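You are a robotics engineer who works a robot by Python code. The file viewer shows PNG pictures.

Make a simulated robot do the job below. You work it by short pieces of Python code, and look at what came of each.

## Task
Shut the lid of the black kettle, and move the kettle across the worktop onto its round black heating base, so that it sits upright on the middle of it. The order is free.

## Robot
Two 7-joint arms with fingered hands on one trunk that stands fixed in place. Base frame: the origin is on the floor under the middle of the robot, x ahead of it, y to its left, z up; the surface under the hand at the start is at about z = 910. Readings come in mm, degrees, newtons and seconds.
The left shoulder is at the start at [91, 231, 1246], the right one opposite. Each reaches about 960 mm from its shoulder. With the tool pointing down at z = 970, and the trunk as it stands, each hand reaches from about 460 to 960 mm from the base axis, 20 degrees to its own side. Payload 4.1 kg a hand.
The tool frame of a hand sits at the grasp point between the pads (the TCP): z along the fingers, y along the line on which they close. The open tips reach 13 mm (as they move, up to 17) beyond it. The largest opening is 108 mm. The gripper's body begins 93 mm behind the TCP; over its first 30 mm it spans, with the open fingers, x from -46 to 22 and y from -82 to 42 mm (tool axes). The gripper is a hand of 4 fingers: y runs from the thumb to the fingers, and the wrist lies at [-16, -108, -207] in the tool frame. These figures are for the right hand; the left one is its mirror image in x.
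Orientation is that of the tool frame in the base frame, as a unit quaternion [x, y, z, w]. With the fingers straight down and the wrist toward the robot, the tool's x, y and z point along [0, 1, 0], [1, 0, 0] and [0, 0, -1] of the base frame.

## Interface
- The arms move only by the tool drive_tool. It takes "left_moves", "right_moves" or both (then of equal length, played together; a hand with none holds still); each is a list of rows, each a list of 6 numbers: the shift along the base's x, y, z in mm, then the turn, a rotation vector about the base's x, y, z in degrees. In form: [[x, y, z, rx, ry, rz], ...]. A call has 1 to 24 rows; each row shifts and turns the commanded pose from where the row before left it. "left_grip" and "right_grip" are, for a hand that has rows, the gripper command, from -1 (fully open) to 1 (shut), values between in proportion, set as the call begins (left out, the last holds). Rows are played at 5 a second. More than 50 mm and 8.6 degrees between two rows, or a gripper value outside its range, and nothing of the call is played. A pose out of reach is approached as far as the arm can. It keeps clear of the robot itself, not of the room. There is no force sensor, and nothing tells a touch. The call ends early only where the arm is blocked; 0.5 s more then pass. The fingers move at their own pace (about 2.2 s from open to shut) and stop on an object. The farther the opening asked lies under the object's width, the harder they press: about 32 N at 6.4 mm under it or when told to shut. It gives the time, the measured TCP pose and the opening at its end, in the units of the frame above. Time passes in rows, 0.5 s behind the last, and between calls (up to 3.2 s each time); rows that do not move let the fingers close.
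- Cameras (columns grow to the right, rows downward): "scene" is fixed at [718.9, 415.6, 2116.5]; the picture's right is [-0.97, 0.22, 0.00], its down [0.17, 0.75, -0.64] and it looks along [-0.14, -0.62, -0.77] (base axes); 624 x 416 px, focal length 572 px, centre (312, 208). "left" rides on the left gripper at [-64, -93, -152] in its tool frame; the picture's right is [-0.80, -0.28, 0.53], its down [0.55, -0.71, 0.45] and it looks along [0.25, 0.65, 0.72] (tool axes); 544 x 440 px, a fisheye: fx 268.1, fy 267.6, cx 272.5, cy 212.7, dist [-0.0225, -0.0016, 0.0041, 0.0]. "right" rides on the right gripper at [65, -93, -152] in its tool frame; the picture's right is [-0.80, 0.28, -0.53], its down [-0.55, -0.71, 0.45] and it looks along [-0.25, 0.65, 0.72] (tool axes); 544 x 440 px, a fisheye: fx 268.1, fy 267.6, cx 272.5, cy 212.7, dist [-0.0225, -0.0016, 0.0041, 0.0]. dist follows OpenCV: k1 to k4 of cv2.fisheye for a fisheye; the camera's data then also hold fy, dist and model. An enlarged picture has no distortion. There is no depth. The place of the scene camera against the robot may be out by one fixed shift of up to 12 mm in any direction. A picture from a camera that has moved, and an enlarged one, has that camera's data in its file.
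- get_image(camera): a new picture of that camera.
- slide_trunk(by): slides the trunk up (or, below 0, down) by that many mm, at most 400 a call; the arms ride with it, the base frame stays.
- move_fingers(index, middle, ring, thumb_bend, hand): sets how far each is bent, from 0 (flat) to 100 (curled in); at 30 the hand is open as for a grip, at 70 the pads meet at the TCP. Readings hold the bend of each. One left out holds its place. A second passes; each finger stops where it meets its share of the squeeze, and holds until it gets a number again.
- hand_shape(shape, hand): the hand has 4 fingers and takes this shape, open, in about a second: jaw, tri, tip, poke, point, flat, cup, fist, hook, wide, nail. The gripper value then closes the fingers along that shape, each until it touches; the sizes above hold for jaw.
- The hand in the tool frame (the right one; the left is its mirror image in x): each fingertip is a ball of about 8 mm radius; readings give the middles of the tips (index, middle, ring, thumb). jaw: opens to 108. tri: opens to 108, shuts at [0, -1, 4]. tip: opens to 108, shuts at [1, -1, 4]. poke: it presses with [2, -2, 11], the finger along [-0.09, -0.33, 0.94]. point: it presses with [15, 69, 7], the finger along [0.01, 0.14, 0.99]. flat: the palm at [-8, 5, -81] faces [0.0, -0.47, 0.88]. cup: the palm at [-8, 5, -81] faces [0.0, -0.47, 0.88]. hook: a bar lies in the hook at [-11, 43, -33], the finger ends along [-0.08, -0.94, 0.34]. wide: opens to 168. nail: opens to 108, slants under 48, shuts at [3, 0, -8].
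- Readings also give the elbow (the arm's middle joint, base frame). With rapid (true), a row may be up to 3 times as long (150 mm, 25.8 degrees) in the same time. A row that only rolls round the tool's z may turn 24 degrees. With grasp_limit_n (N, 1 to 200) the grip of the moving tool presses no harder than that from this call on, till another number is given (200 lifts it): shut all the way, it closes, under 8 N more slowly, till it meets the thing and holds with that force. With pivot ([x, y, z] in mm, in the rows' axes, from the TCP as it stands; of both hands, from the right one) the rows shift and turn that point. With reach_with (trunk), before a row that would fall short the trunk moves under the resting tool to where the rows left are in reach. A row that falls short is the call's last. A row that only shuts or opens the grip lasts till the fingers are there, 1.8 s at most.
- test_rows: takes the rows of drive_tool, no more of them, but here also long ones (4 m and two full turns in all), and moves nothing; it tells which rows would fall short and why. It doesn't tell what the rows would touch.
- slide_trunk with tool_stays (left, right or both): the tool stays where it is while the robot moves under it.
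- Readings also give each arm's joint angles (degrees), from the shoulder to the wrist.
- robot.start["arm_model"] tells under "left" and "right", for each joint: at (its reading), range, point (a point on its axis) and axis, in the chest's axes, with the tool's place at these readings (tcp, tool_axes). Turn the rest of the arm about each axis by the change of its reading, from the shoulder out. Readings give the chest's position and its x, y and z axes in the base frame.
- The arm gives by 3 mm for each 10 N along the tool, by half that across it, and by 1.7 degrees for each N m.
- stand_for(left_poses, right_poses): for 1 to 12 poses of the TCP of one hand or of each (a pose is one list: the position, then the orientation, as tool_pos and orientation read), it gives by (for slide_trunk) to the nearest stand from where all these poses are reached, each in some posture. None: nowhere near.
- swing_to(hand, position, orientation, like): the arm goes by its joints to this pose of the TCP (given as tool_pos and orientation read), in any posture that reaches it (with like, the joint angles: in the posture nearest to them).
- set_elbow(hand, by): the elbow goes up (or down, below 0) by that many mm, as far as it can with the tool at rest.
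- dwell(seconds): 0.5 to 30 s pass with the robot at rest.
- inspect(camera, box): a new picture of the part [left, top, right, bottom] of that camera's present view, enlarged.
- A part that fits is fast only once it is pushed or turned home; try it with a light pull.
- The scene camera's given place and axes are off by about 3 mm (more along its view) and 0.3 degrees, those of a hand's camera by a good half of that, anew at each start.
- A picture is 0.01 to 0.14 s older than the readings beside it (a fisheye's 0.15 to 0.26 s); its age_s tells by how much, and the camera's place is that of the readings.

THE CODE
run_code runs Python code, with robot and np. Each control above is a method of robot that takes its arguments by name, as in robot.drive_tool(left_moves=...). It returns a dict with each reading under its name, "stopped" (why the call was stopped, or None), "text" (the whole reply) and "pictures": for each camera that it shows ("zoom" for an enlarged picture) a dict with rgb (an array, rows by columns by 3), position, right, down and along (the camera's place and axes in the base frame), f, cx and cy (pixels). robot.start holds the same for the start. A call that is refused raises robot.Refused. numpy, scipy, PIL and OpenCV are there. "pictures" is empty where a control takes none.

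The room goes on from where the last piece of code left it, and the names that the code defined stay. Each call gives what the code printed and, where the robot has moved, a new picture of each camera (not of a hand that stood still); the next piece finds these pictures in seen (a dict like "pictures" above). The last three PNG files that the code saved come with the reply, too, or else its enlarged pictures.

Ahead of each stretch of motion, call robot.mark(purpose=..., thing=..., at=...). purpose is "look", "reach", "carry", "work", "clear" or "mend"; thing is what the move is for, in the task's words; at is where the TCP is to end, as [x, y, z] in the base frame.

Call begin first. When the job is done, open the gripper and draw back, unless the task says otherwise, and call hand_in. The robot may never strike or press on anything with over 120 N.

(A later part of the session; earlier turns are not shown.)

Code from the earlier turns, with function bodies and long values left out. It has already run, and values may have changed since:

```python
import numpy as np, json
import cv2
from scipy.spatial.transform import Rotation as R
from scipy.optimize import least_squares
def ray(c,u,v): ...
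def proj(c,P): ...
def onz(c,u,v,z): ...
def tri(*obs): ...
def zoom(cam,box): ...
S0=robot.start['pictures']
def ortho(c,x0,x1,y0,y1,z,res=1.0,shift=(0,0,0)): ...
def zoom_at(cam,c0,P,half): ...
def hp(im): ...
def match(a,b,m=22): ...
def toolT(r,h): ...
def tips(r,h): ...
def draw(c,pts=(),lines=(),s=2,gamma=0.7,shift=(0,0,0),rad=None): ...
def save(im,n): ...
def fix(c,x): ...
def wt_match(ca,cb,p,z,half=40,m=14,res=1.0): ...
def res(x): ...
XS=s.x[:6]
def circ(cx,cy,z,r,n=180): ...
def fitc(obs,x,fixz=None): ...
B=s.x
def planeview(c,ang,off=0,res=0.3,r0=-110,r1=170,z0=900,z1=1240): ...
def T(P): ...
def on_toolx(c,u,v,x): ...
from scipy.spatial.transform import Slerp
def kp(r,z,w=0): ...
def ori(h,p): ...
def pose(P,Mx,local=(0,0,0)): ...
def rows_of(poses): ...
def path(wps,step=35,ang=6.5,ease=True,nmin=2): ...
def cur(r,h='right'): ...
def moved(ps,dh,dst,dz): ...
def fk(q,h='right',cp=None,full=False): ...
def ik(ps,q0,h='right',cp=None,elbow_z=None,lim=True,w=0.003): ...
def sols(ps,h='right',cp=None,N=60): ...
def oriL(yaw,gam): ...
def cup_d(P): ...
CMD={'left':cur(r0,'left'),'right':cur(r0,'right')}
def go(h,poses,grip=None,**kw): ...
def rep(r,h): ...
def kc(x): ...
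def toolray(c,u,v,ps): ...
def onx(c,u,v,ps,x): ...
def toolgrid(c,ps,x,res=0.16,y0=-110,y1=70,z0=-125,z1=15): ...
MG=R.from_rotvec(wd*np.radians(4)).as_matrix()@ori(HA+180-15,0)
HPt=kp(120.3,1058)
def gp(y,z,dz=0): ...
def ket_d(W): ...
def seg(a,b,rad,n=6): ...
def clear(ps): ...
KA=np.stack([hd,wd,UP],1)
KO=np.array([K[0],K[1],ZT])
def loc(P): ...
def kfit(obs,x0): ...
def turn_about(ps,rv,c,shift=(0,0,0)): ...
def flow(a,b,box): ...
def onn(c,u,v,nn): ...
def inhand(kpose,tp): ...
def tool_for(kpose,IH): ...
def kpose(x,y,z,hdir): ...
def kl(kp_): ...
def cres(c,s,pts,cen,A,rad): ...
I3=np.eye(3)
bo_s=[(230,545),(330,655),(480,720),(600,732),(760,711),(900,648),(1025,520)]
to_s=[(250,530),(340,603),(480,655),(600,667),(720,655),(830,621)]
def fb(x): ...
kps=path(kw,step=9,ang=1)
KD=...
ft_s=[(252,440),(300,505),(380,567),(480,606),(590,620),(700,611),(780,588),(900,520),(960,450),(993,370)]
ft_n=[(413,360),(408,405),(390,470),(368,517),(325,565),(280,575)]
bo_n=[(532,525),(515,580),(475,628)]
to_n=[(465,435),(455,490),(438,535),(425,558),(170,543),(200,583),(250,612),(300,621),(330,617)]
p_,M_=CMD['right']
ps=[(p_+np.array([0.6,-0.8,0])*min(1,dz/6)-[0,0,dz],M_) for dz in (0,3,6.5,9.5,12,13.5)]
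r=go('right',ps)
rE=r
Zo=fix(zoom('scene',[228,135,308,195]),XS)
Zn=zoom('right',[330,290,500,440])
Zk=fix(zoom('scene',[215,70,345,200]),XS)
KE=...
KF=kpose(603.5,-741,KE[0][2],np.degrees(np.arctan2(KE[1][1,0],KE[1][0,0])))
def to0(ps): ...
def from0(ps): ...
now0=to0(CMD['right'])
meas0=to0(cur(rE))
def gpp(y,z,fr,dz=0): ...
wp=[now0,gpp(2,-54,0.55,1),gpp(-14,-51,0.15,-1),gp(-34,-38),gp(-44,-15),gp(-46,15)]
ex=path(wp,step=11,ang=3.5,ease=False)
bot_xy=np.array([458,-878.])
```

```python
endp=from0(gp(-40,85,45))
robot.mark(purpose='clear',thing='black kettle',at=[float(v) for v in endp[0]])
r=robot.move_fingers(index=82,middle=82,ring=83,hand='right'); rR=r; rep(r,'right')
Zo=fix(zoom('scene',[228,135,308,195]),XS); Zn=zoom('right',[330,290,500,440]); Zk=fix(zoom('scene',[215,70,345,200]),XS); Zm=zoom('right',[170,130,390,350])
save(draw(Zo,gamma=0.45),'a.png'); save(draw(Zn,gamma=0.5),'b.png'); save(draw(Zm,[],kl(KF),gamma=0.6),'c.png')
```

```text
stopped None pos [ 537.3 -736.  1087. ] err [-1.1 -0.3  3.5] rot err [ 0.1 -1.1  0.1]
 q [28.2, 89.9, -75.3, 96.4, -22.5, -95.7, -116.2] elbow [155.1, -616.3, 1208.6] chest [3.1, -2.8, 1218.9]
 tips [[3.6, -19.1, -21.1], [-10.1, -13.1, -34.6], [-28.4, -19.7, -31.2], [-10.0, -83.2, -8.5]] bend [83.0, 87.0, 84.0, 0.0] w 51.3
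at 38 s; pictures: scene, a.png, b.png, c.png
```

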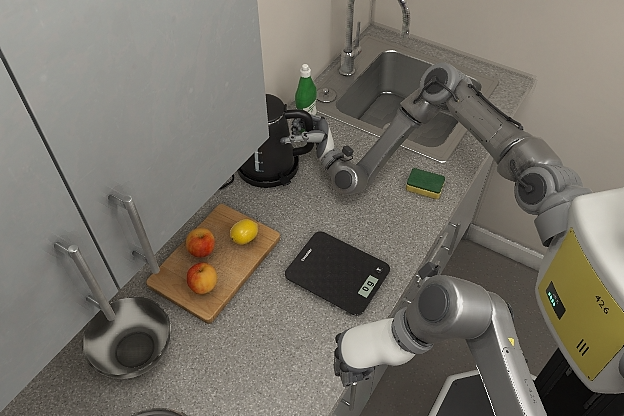

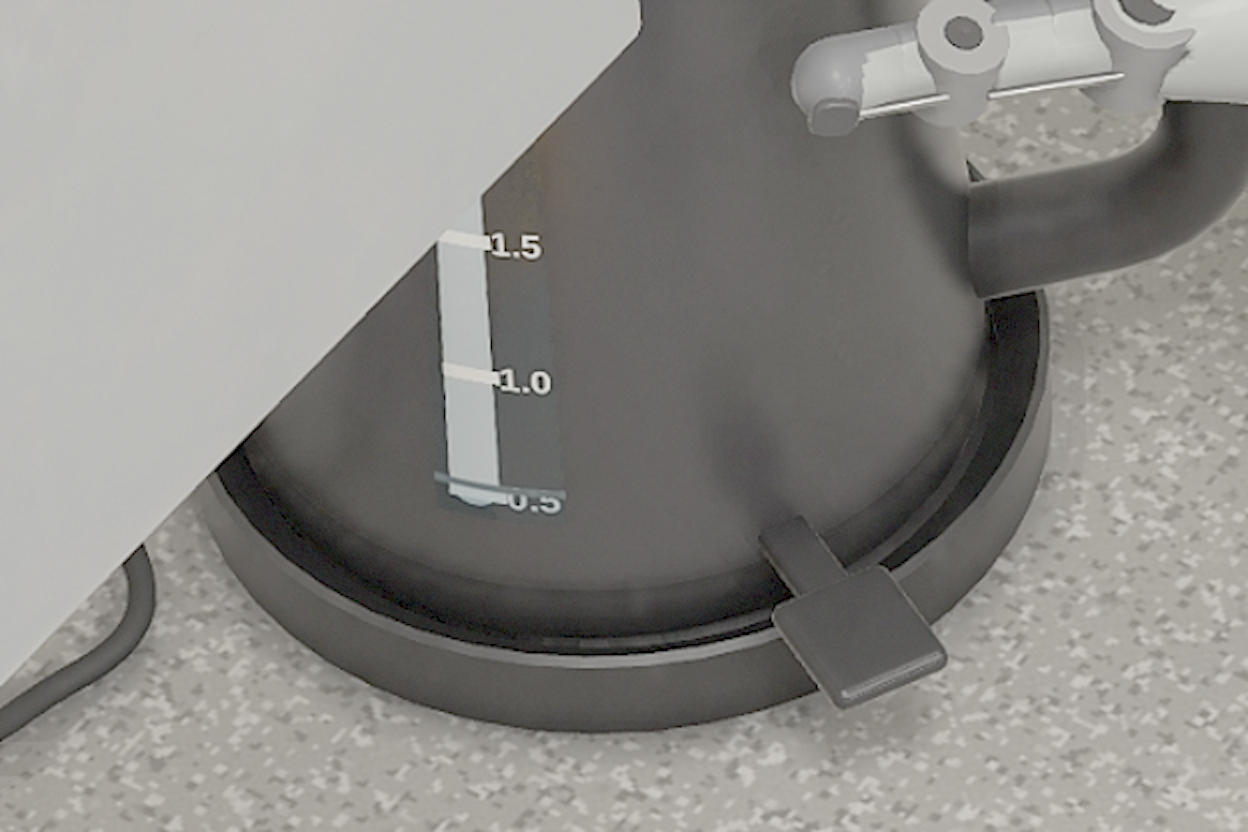

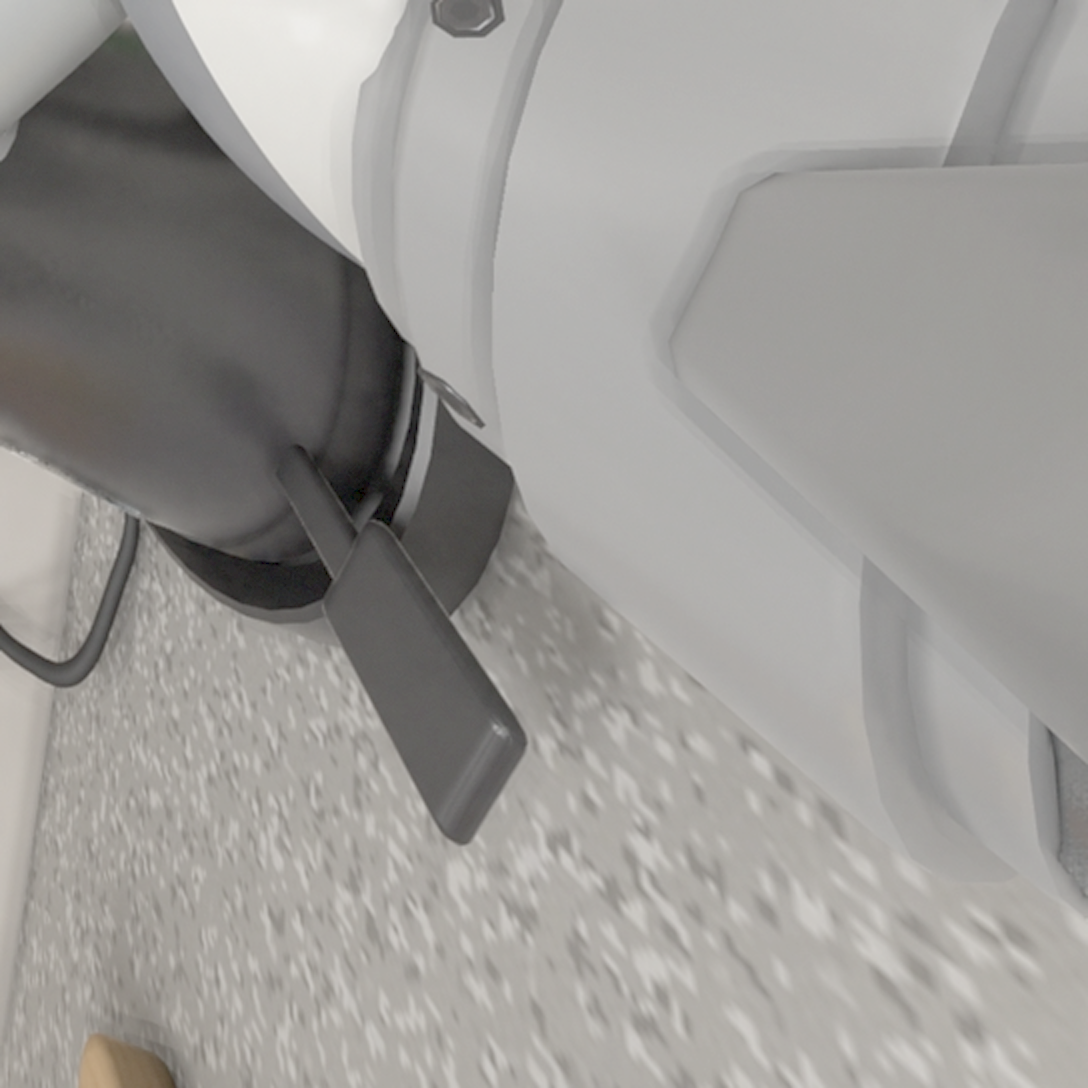

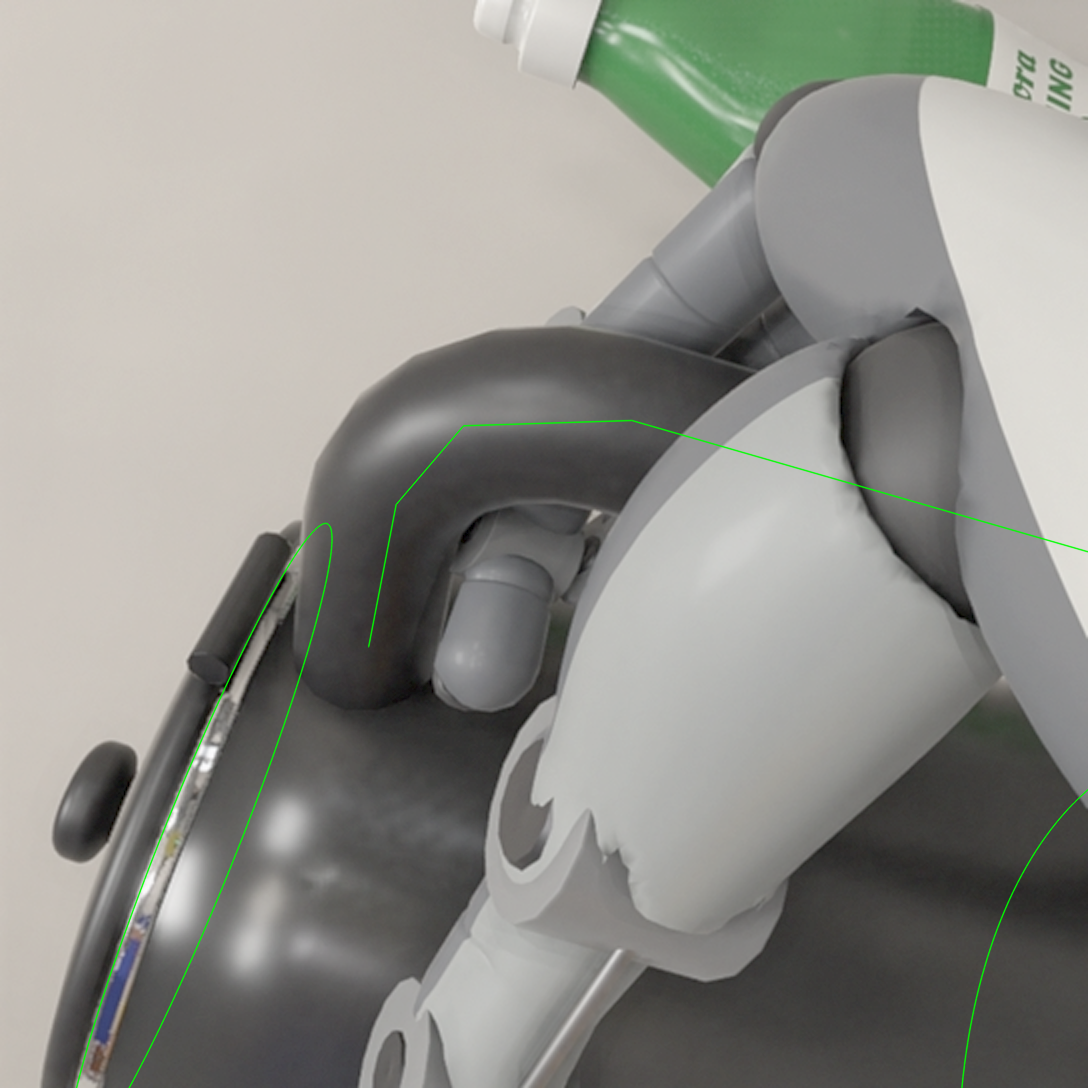

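```python
ex2=path([gp(-46,15),gp(-44,55,15),gp(-38,100,50)],step=24,ease=False)
last=ex2[-1]; prev=ex2[-2]
ex2=ex2[:-1]+[(prev[0]+(last[0]-prev[0])*0.65,last[1]),last]
ps=[CMD['right']]+[from0(x) for x in ex[1:]+ex2[1:]]
print(len(ps),ps[-1][0]); t_=robot.test_rows(right_moves=rows_of(ps))['text']; print(t_[:100])
assert t_.startswith('every row')
robot.mark(purpose='clear',thing='black kettle',at=[float(v) for v in ps[-1][0]])
r=go('right',ps); rX=r
Zo=fix(zoom('scene',[228,135,308,195]),XS); Zk=fix(zoom('scene',[215,70,345,200]),XS); Zm=zoom('right',[110,270,360,440])
save(draw(Zo,gamma=0.45),'a.png'); save(draw(Zk,gamma=0.6),'b.png'); save(draw(Zm,gamma=0.55),'c.png')
```

```text
19 [ 380.  -706.5 1119.9]
every row is in reach
right fingertips at the last pose, as now bent (base frame): [[369.0, -680.0, 
stopped None pos [ 379.  -706.5 1121. ] err [-1.  -0.   1.1] rot err [ 0.1  0.  -0.2]
 q [16.0, 118.0, -81.7, 130.6, -16.9, -96.0, -111.2] elbow [73.4, -592.7, 1373.5] chest [3.3, -1.9, 1218.0]
 tips [[4.4, -14.9, -19.9], [-11.7, -12.7, -21.5], [-27.8, -15.9, -28.0], [-10.0, -83.2, -8.5]] bend [82.0, 82.0, 83.0, 0.0] w 55.1
at 43 s; pictures: scene, right, a.png, b.png, c.png
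```

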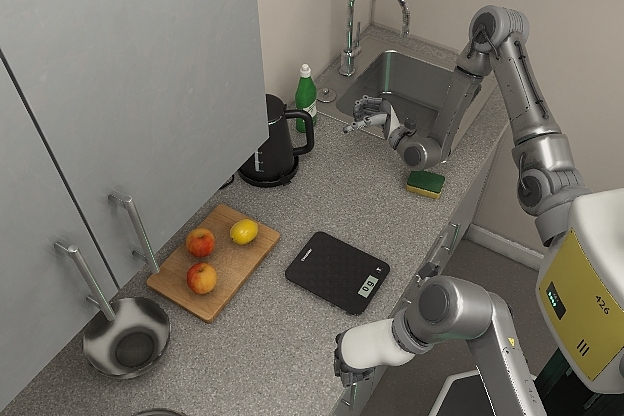

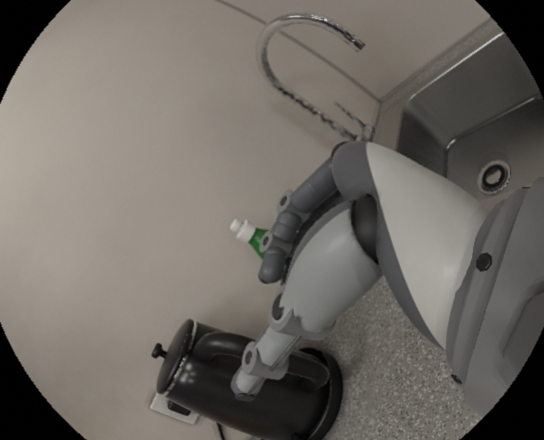

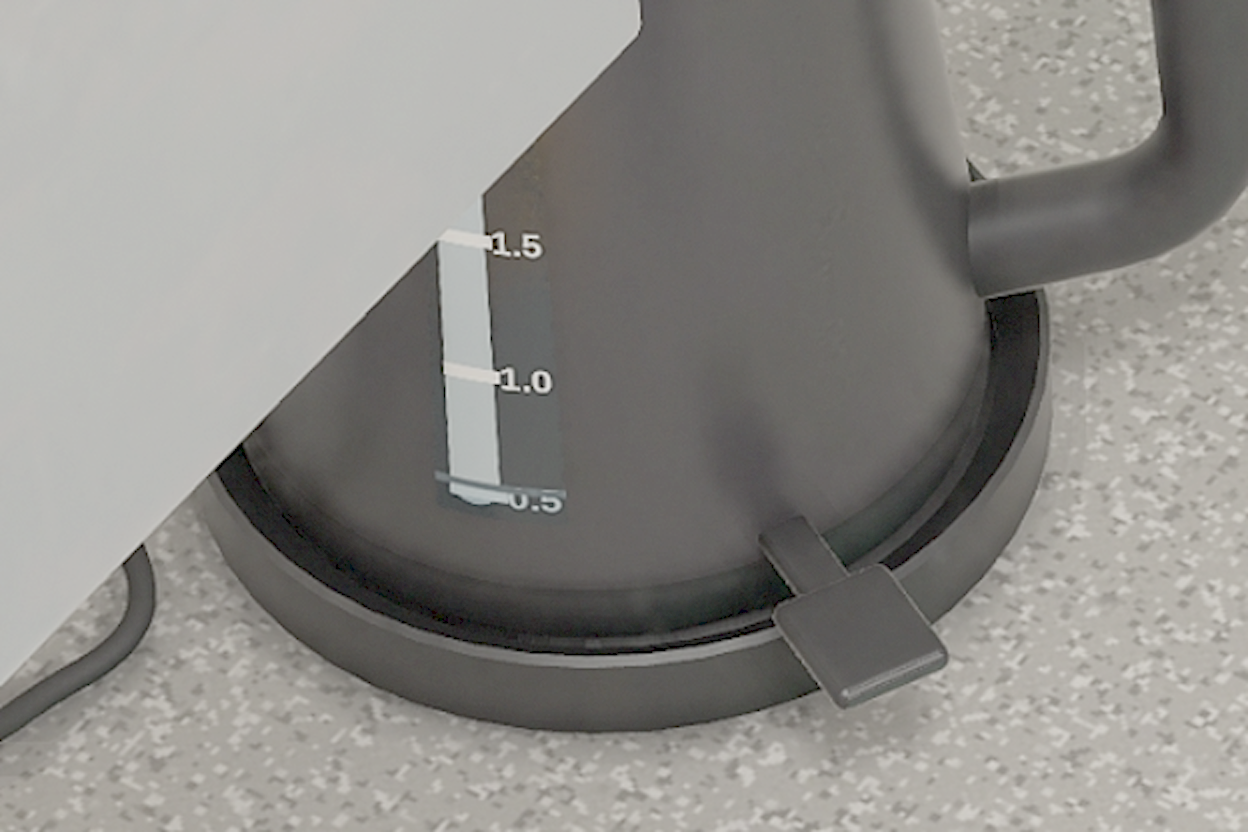

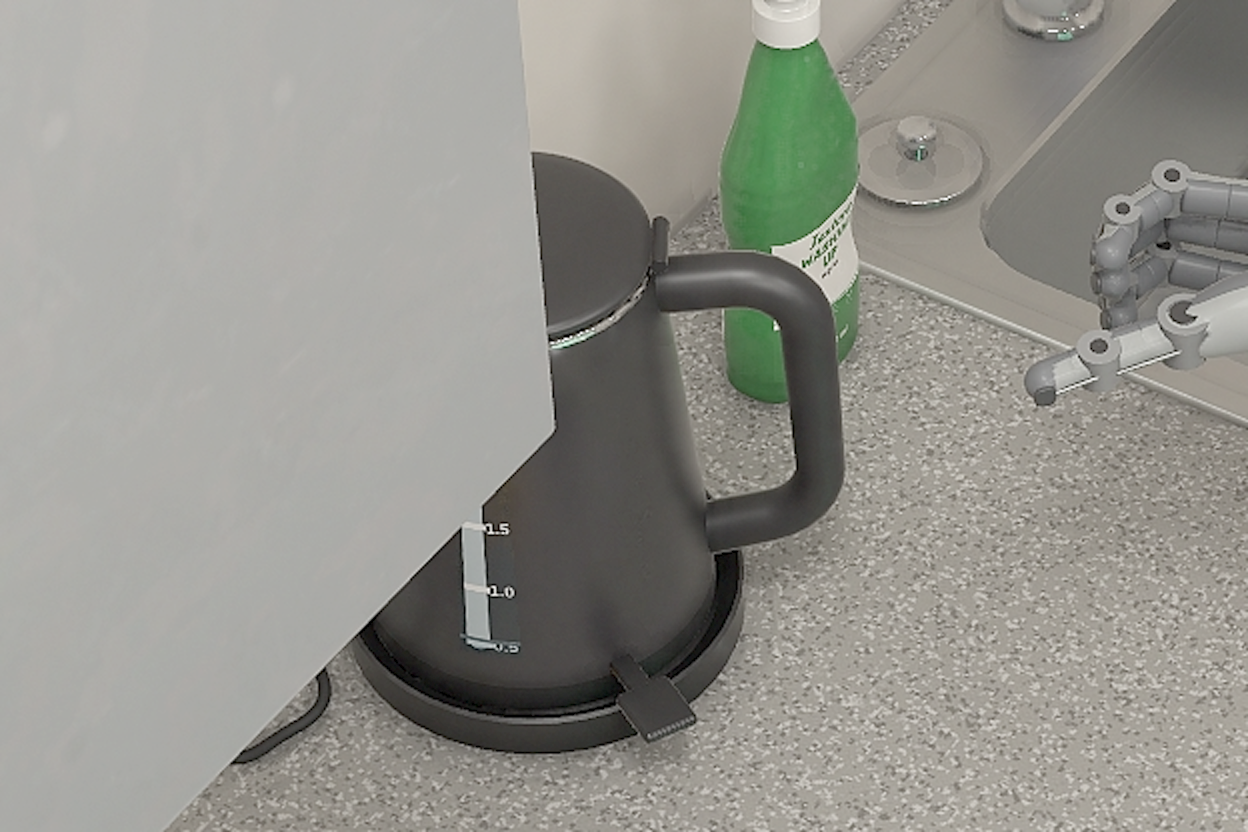

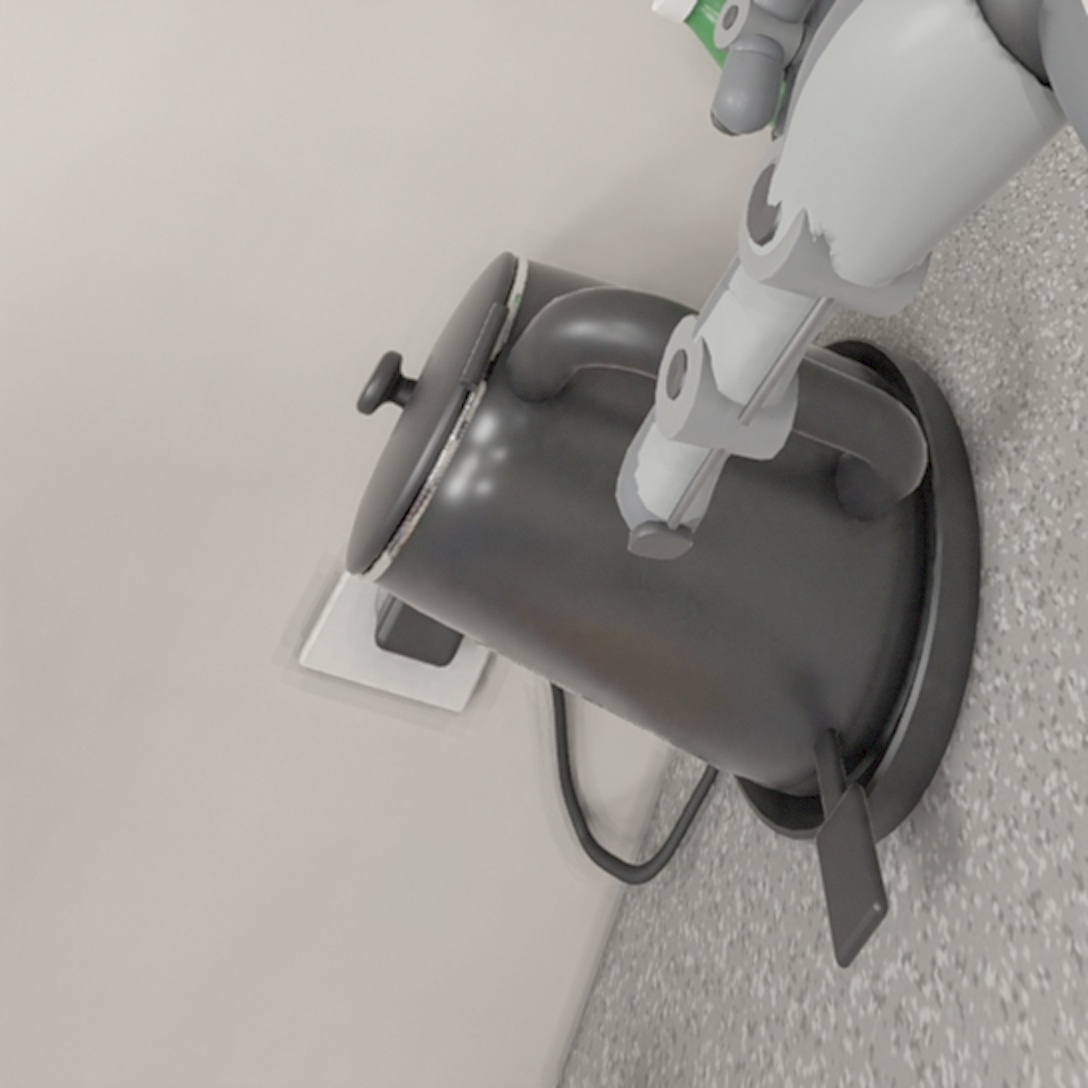

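```python
KZ=kfit([(Zk,2,dict(h_f=(660,221),h_n=(660,265))),(Zo,2,dict(s_is=(772,613),s_ih=(879,564),s_oh=(946,650),s_os=(839,699))),
 (Zm,2,dict(h_n=(469,384),h_f=(499,306),knob=(374,380),s_is=(818,838),s_ih=(856,785),s_oh=(880,905),s_os=(840,962)))],KE)
bo_m=[(900,358),(950,410),(978,500),(978,620),(945,760),(890,832)]; to_m=[(850,342),(890,360),(920,410),(938,520),(938,600),(915,700),(885,762),(750,800),(790,832)]
def fb(x): return cres(Zm,2,bo_m,np.array([x[0],x[1],x[2]]),I3,89.4)+cres(Zm,2,to_m,np.array([x[0],x[1],x[2]+19.5]),I3,89.4)+cres(Zo,2,bo_s,np.array([x[0],x[1],x[2]]),I3,89.4)+cres(Zo,2,to_s,np.array([x[0],x[1],x[2]+19.5]),I3,89.4)
s=least_squares(fb,[603,-741,911],diff_step=1e-4,loss='soft_l1'); print('base',s.x,np.abs(s.fun).max())
r=robot.hand_shape(shape='jaw',hand='right'); print(r['right_grip_width'],r['right_tool_pos'])
now=robot.get_image(camera='scene')['pictures']['scene']
a=cv2.GaussianBlur(now['rgb'].astype(np.float32),(0,0),1); b=cv2.GaussianBlur(S0['scene']['rgb'].astype(np.float32),(0,0),1); a*=np.median(b)/np.median(a)
save(cv2.resize(np.clip(np.abs(a-b)*4,0,255).astype(np.uint8),None,fx=2,fy=2),'a.png')
Zt=zoom('right',[135,305,235,405]); save(draw(Zt,gamma=0.6),'b.png')
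Zu=zoom('scene',[210,80,330,200]); save(draw(Zu,gamma=0.6),'c.png')
```

```text
foot centre [ 603.5 -744.1  926.2] axis [ 0.3  0.8 57.3] tilt 0.8 handle dir 167.9 lowest 925.1 rms 0.54
base [ 603.3 -740.2  912.4] 3.079551240672124
102.4 [378.9, -706.6, 1121.1]
at 44 s; pictures: scene, right, a.png, b.png, c.png
```

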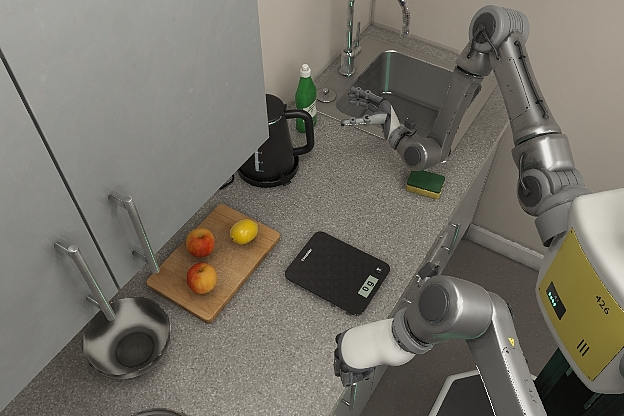

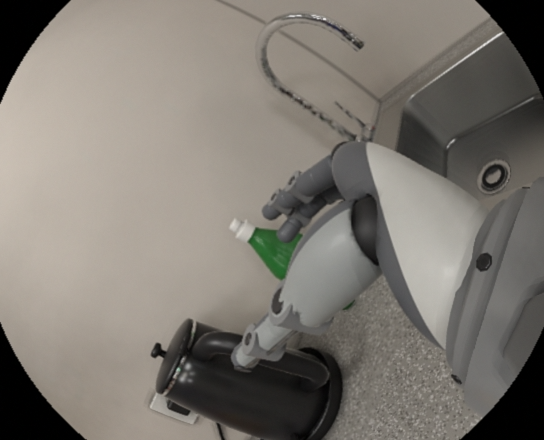

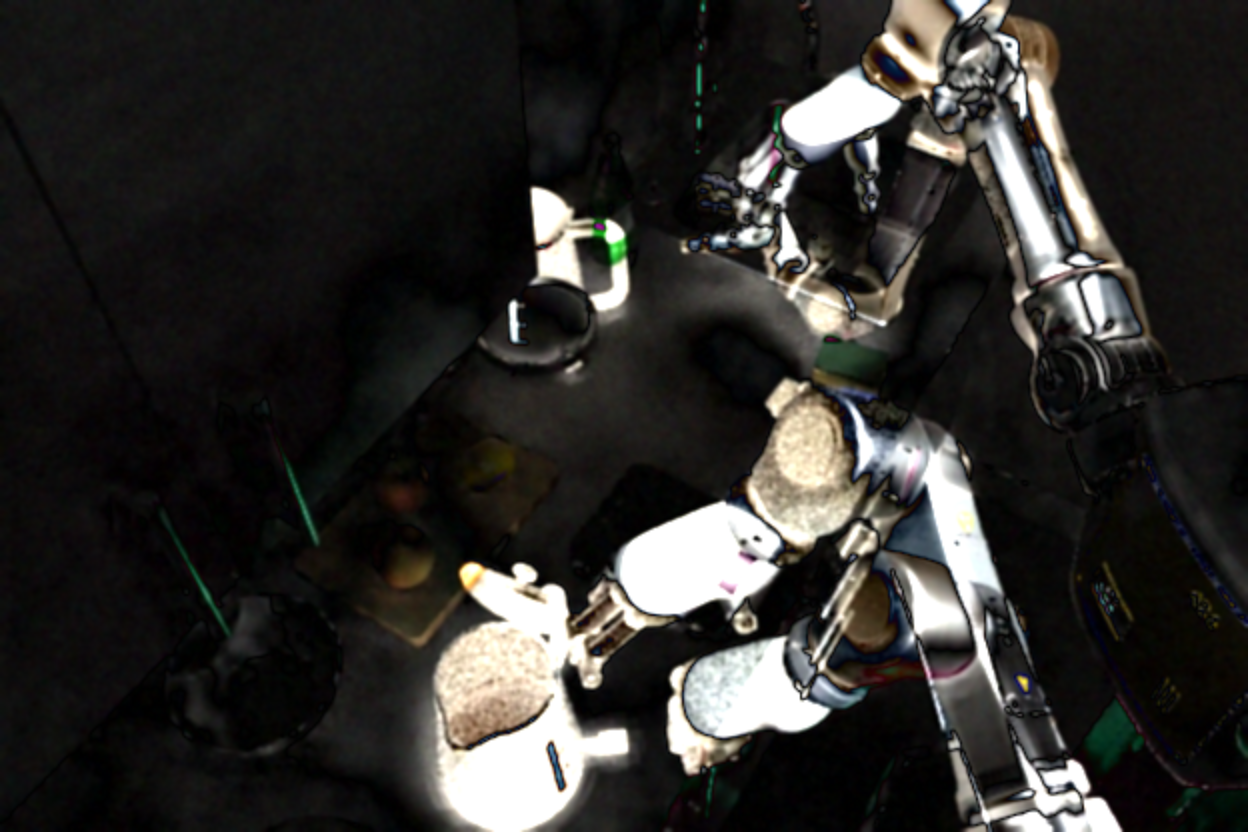

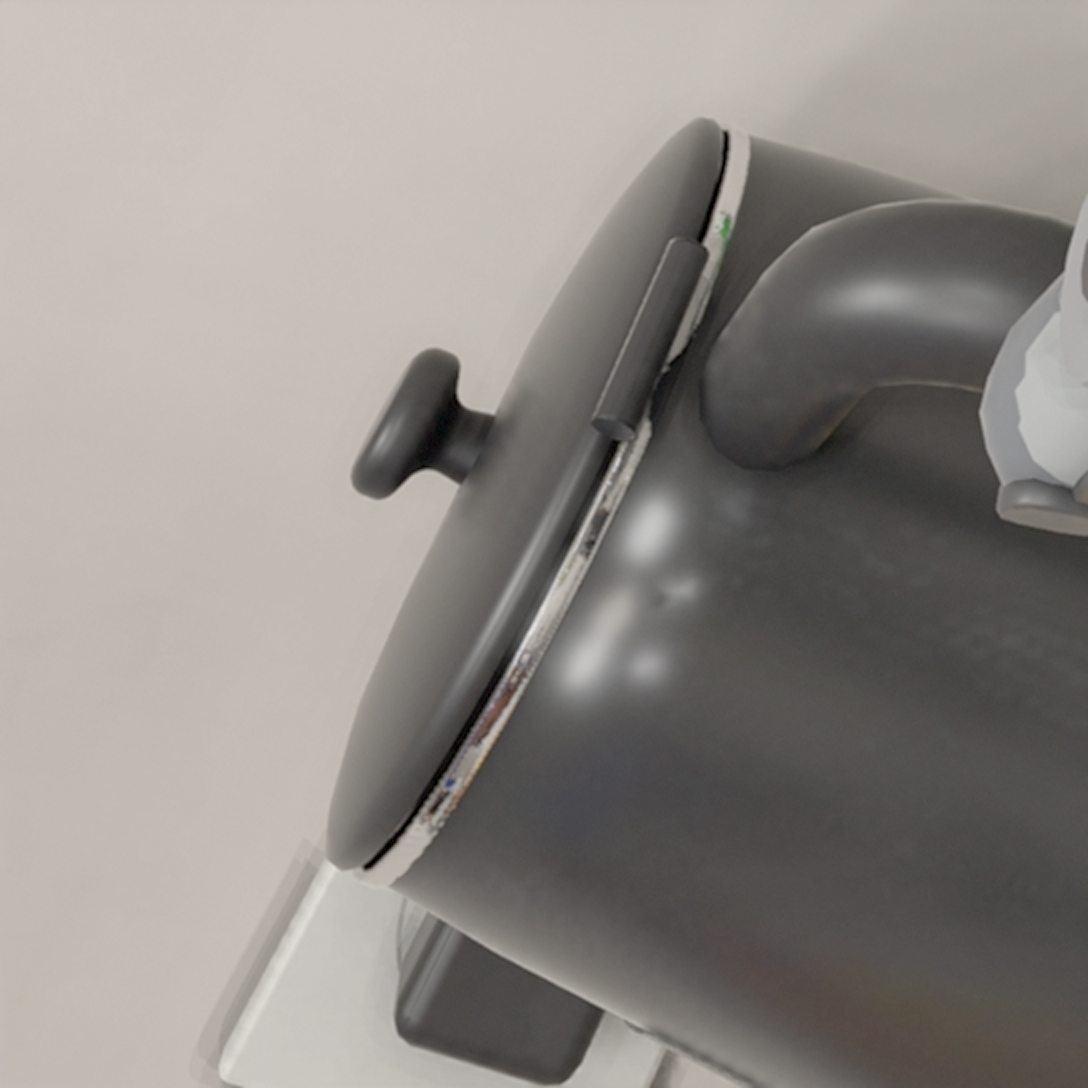

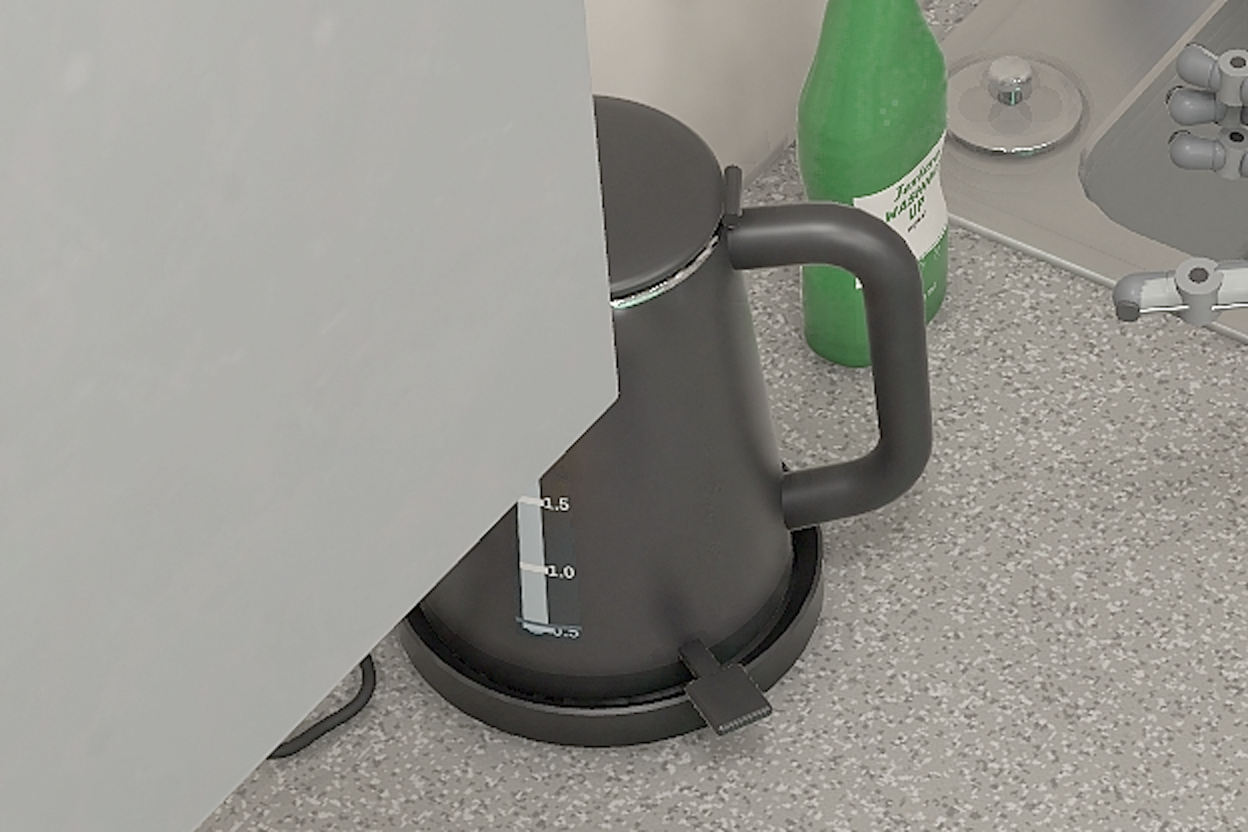

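```python
seam=[(262,445),(330,520),(450,573),(600,590),(700,581),(860,520),(930,455),(975,375)]
Zo=fix(zoom('scene',[228,135,308,195]),XS)
save(draw(Zo,[],[circ(B[0],B[1],B[5],78.5),circ(B[0],B[1],B[5]+15,78.5),circ(B[0],B[1],B[3],B[2])],gamma=0.4),'a.png')
s=least_squares(lambda x: cres(Zo,2,seam,np.array([x[0],x[1],B[5]+15]),I3,x[2]),[603,-740,78.5],diff_step=1e-4); print(s.x,B[:2],np.abs(s.fun).max())
```

```text
[ 604.  -741.8   78.5] [ 602.7 -739.9] 0.728860791846244
at 44 s; pictures: a.png
```

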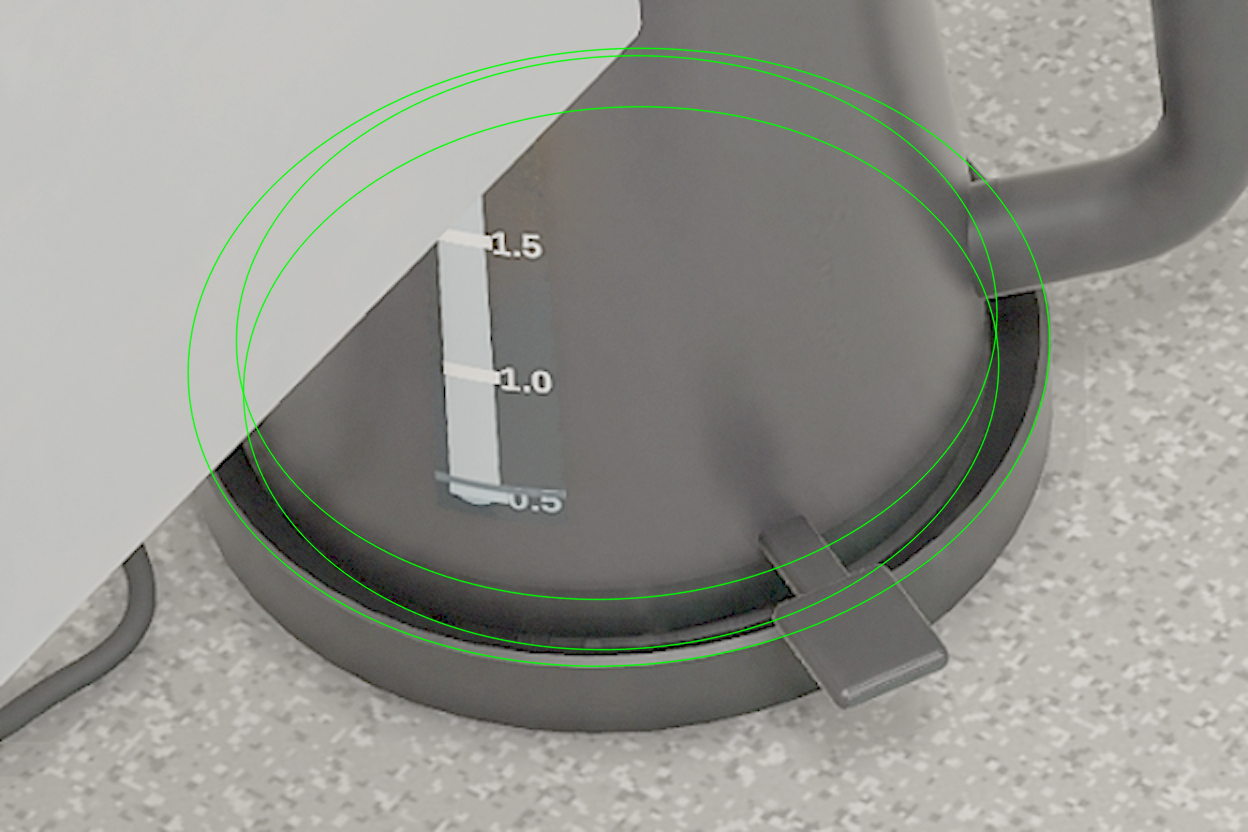

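Request:
hand_in()

```text
Handed in.
```

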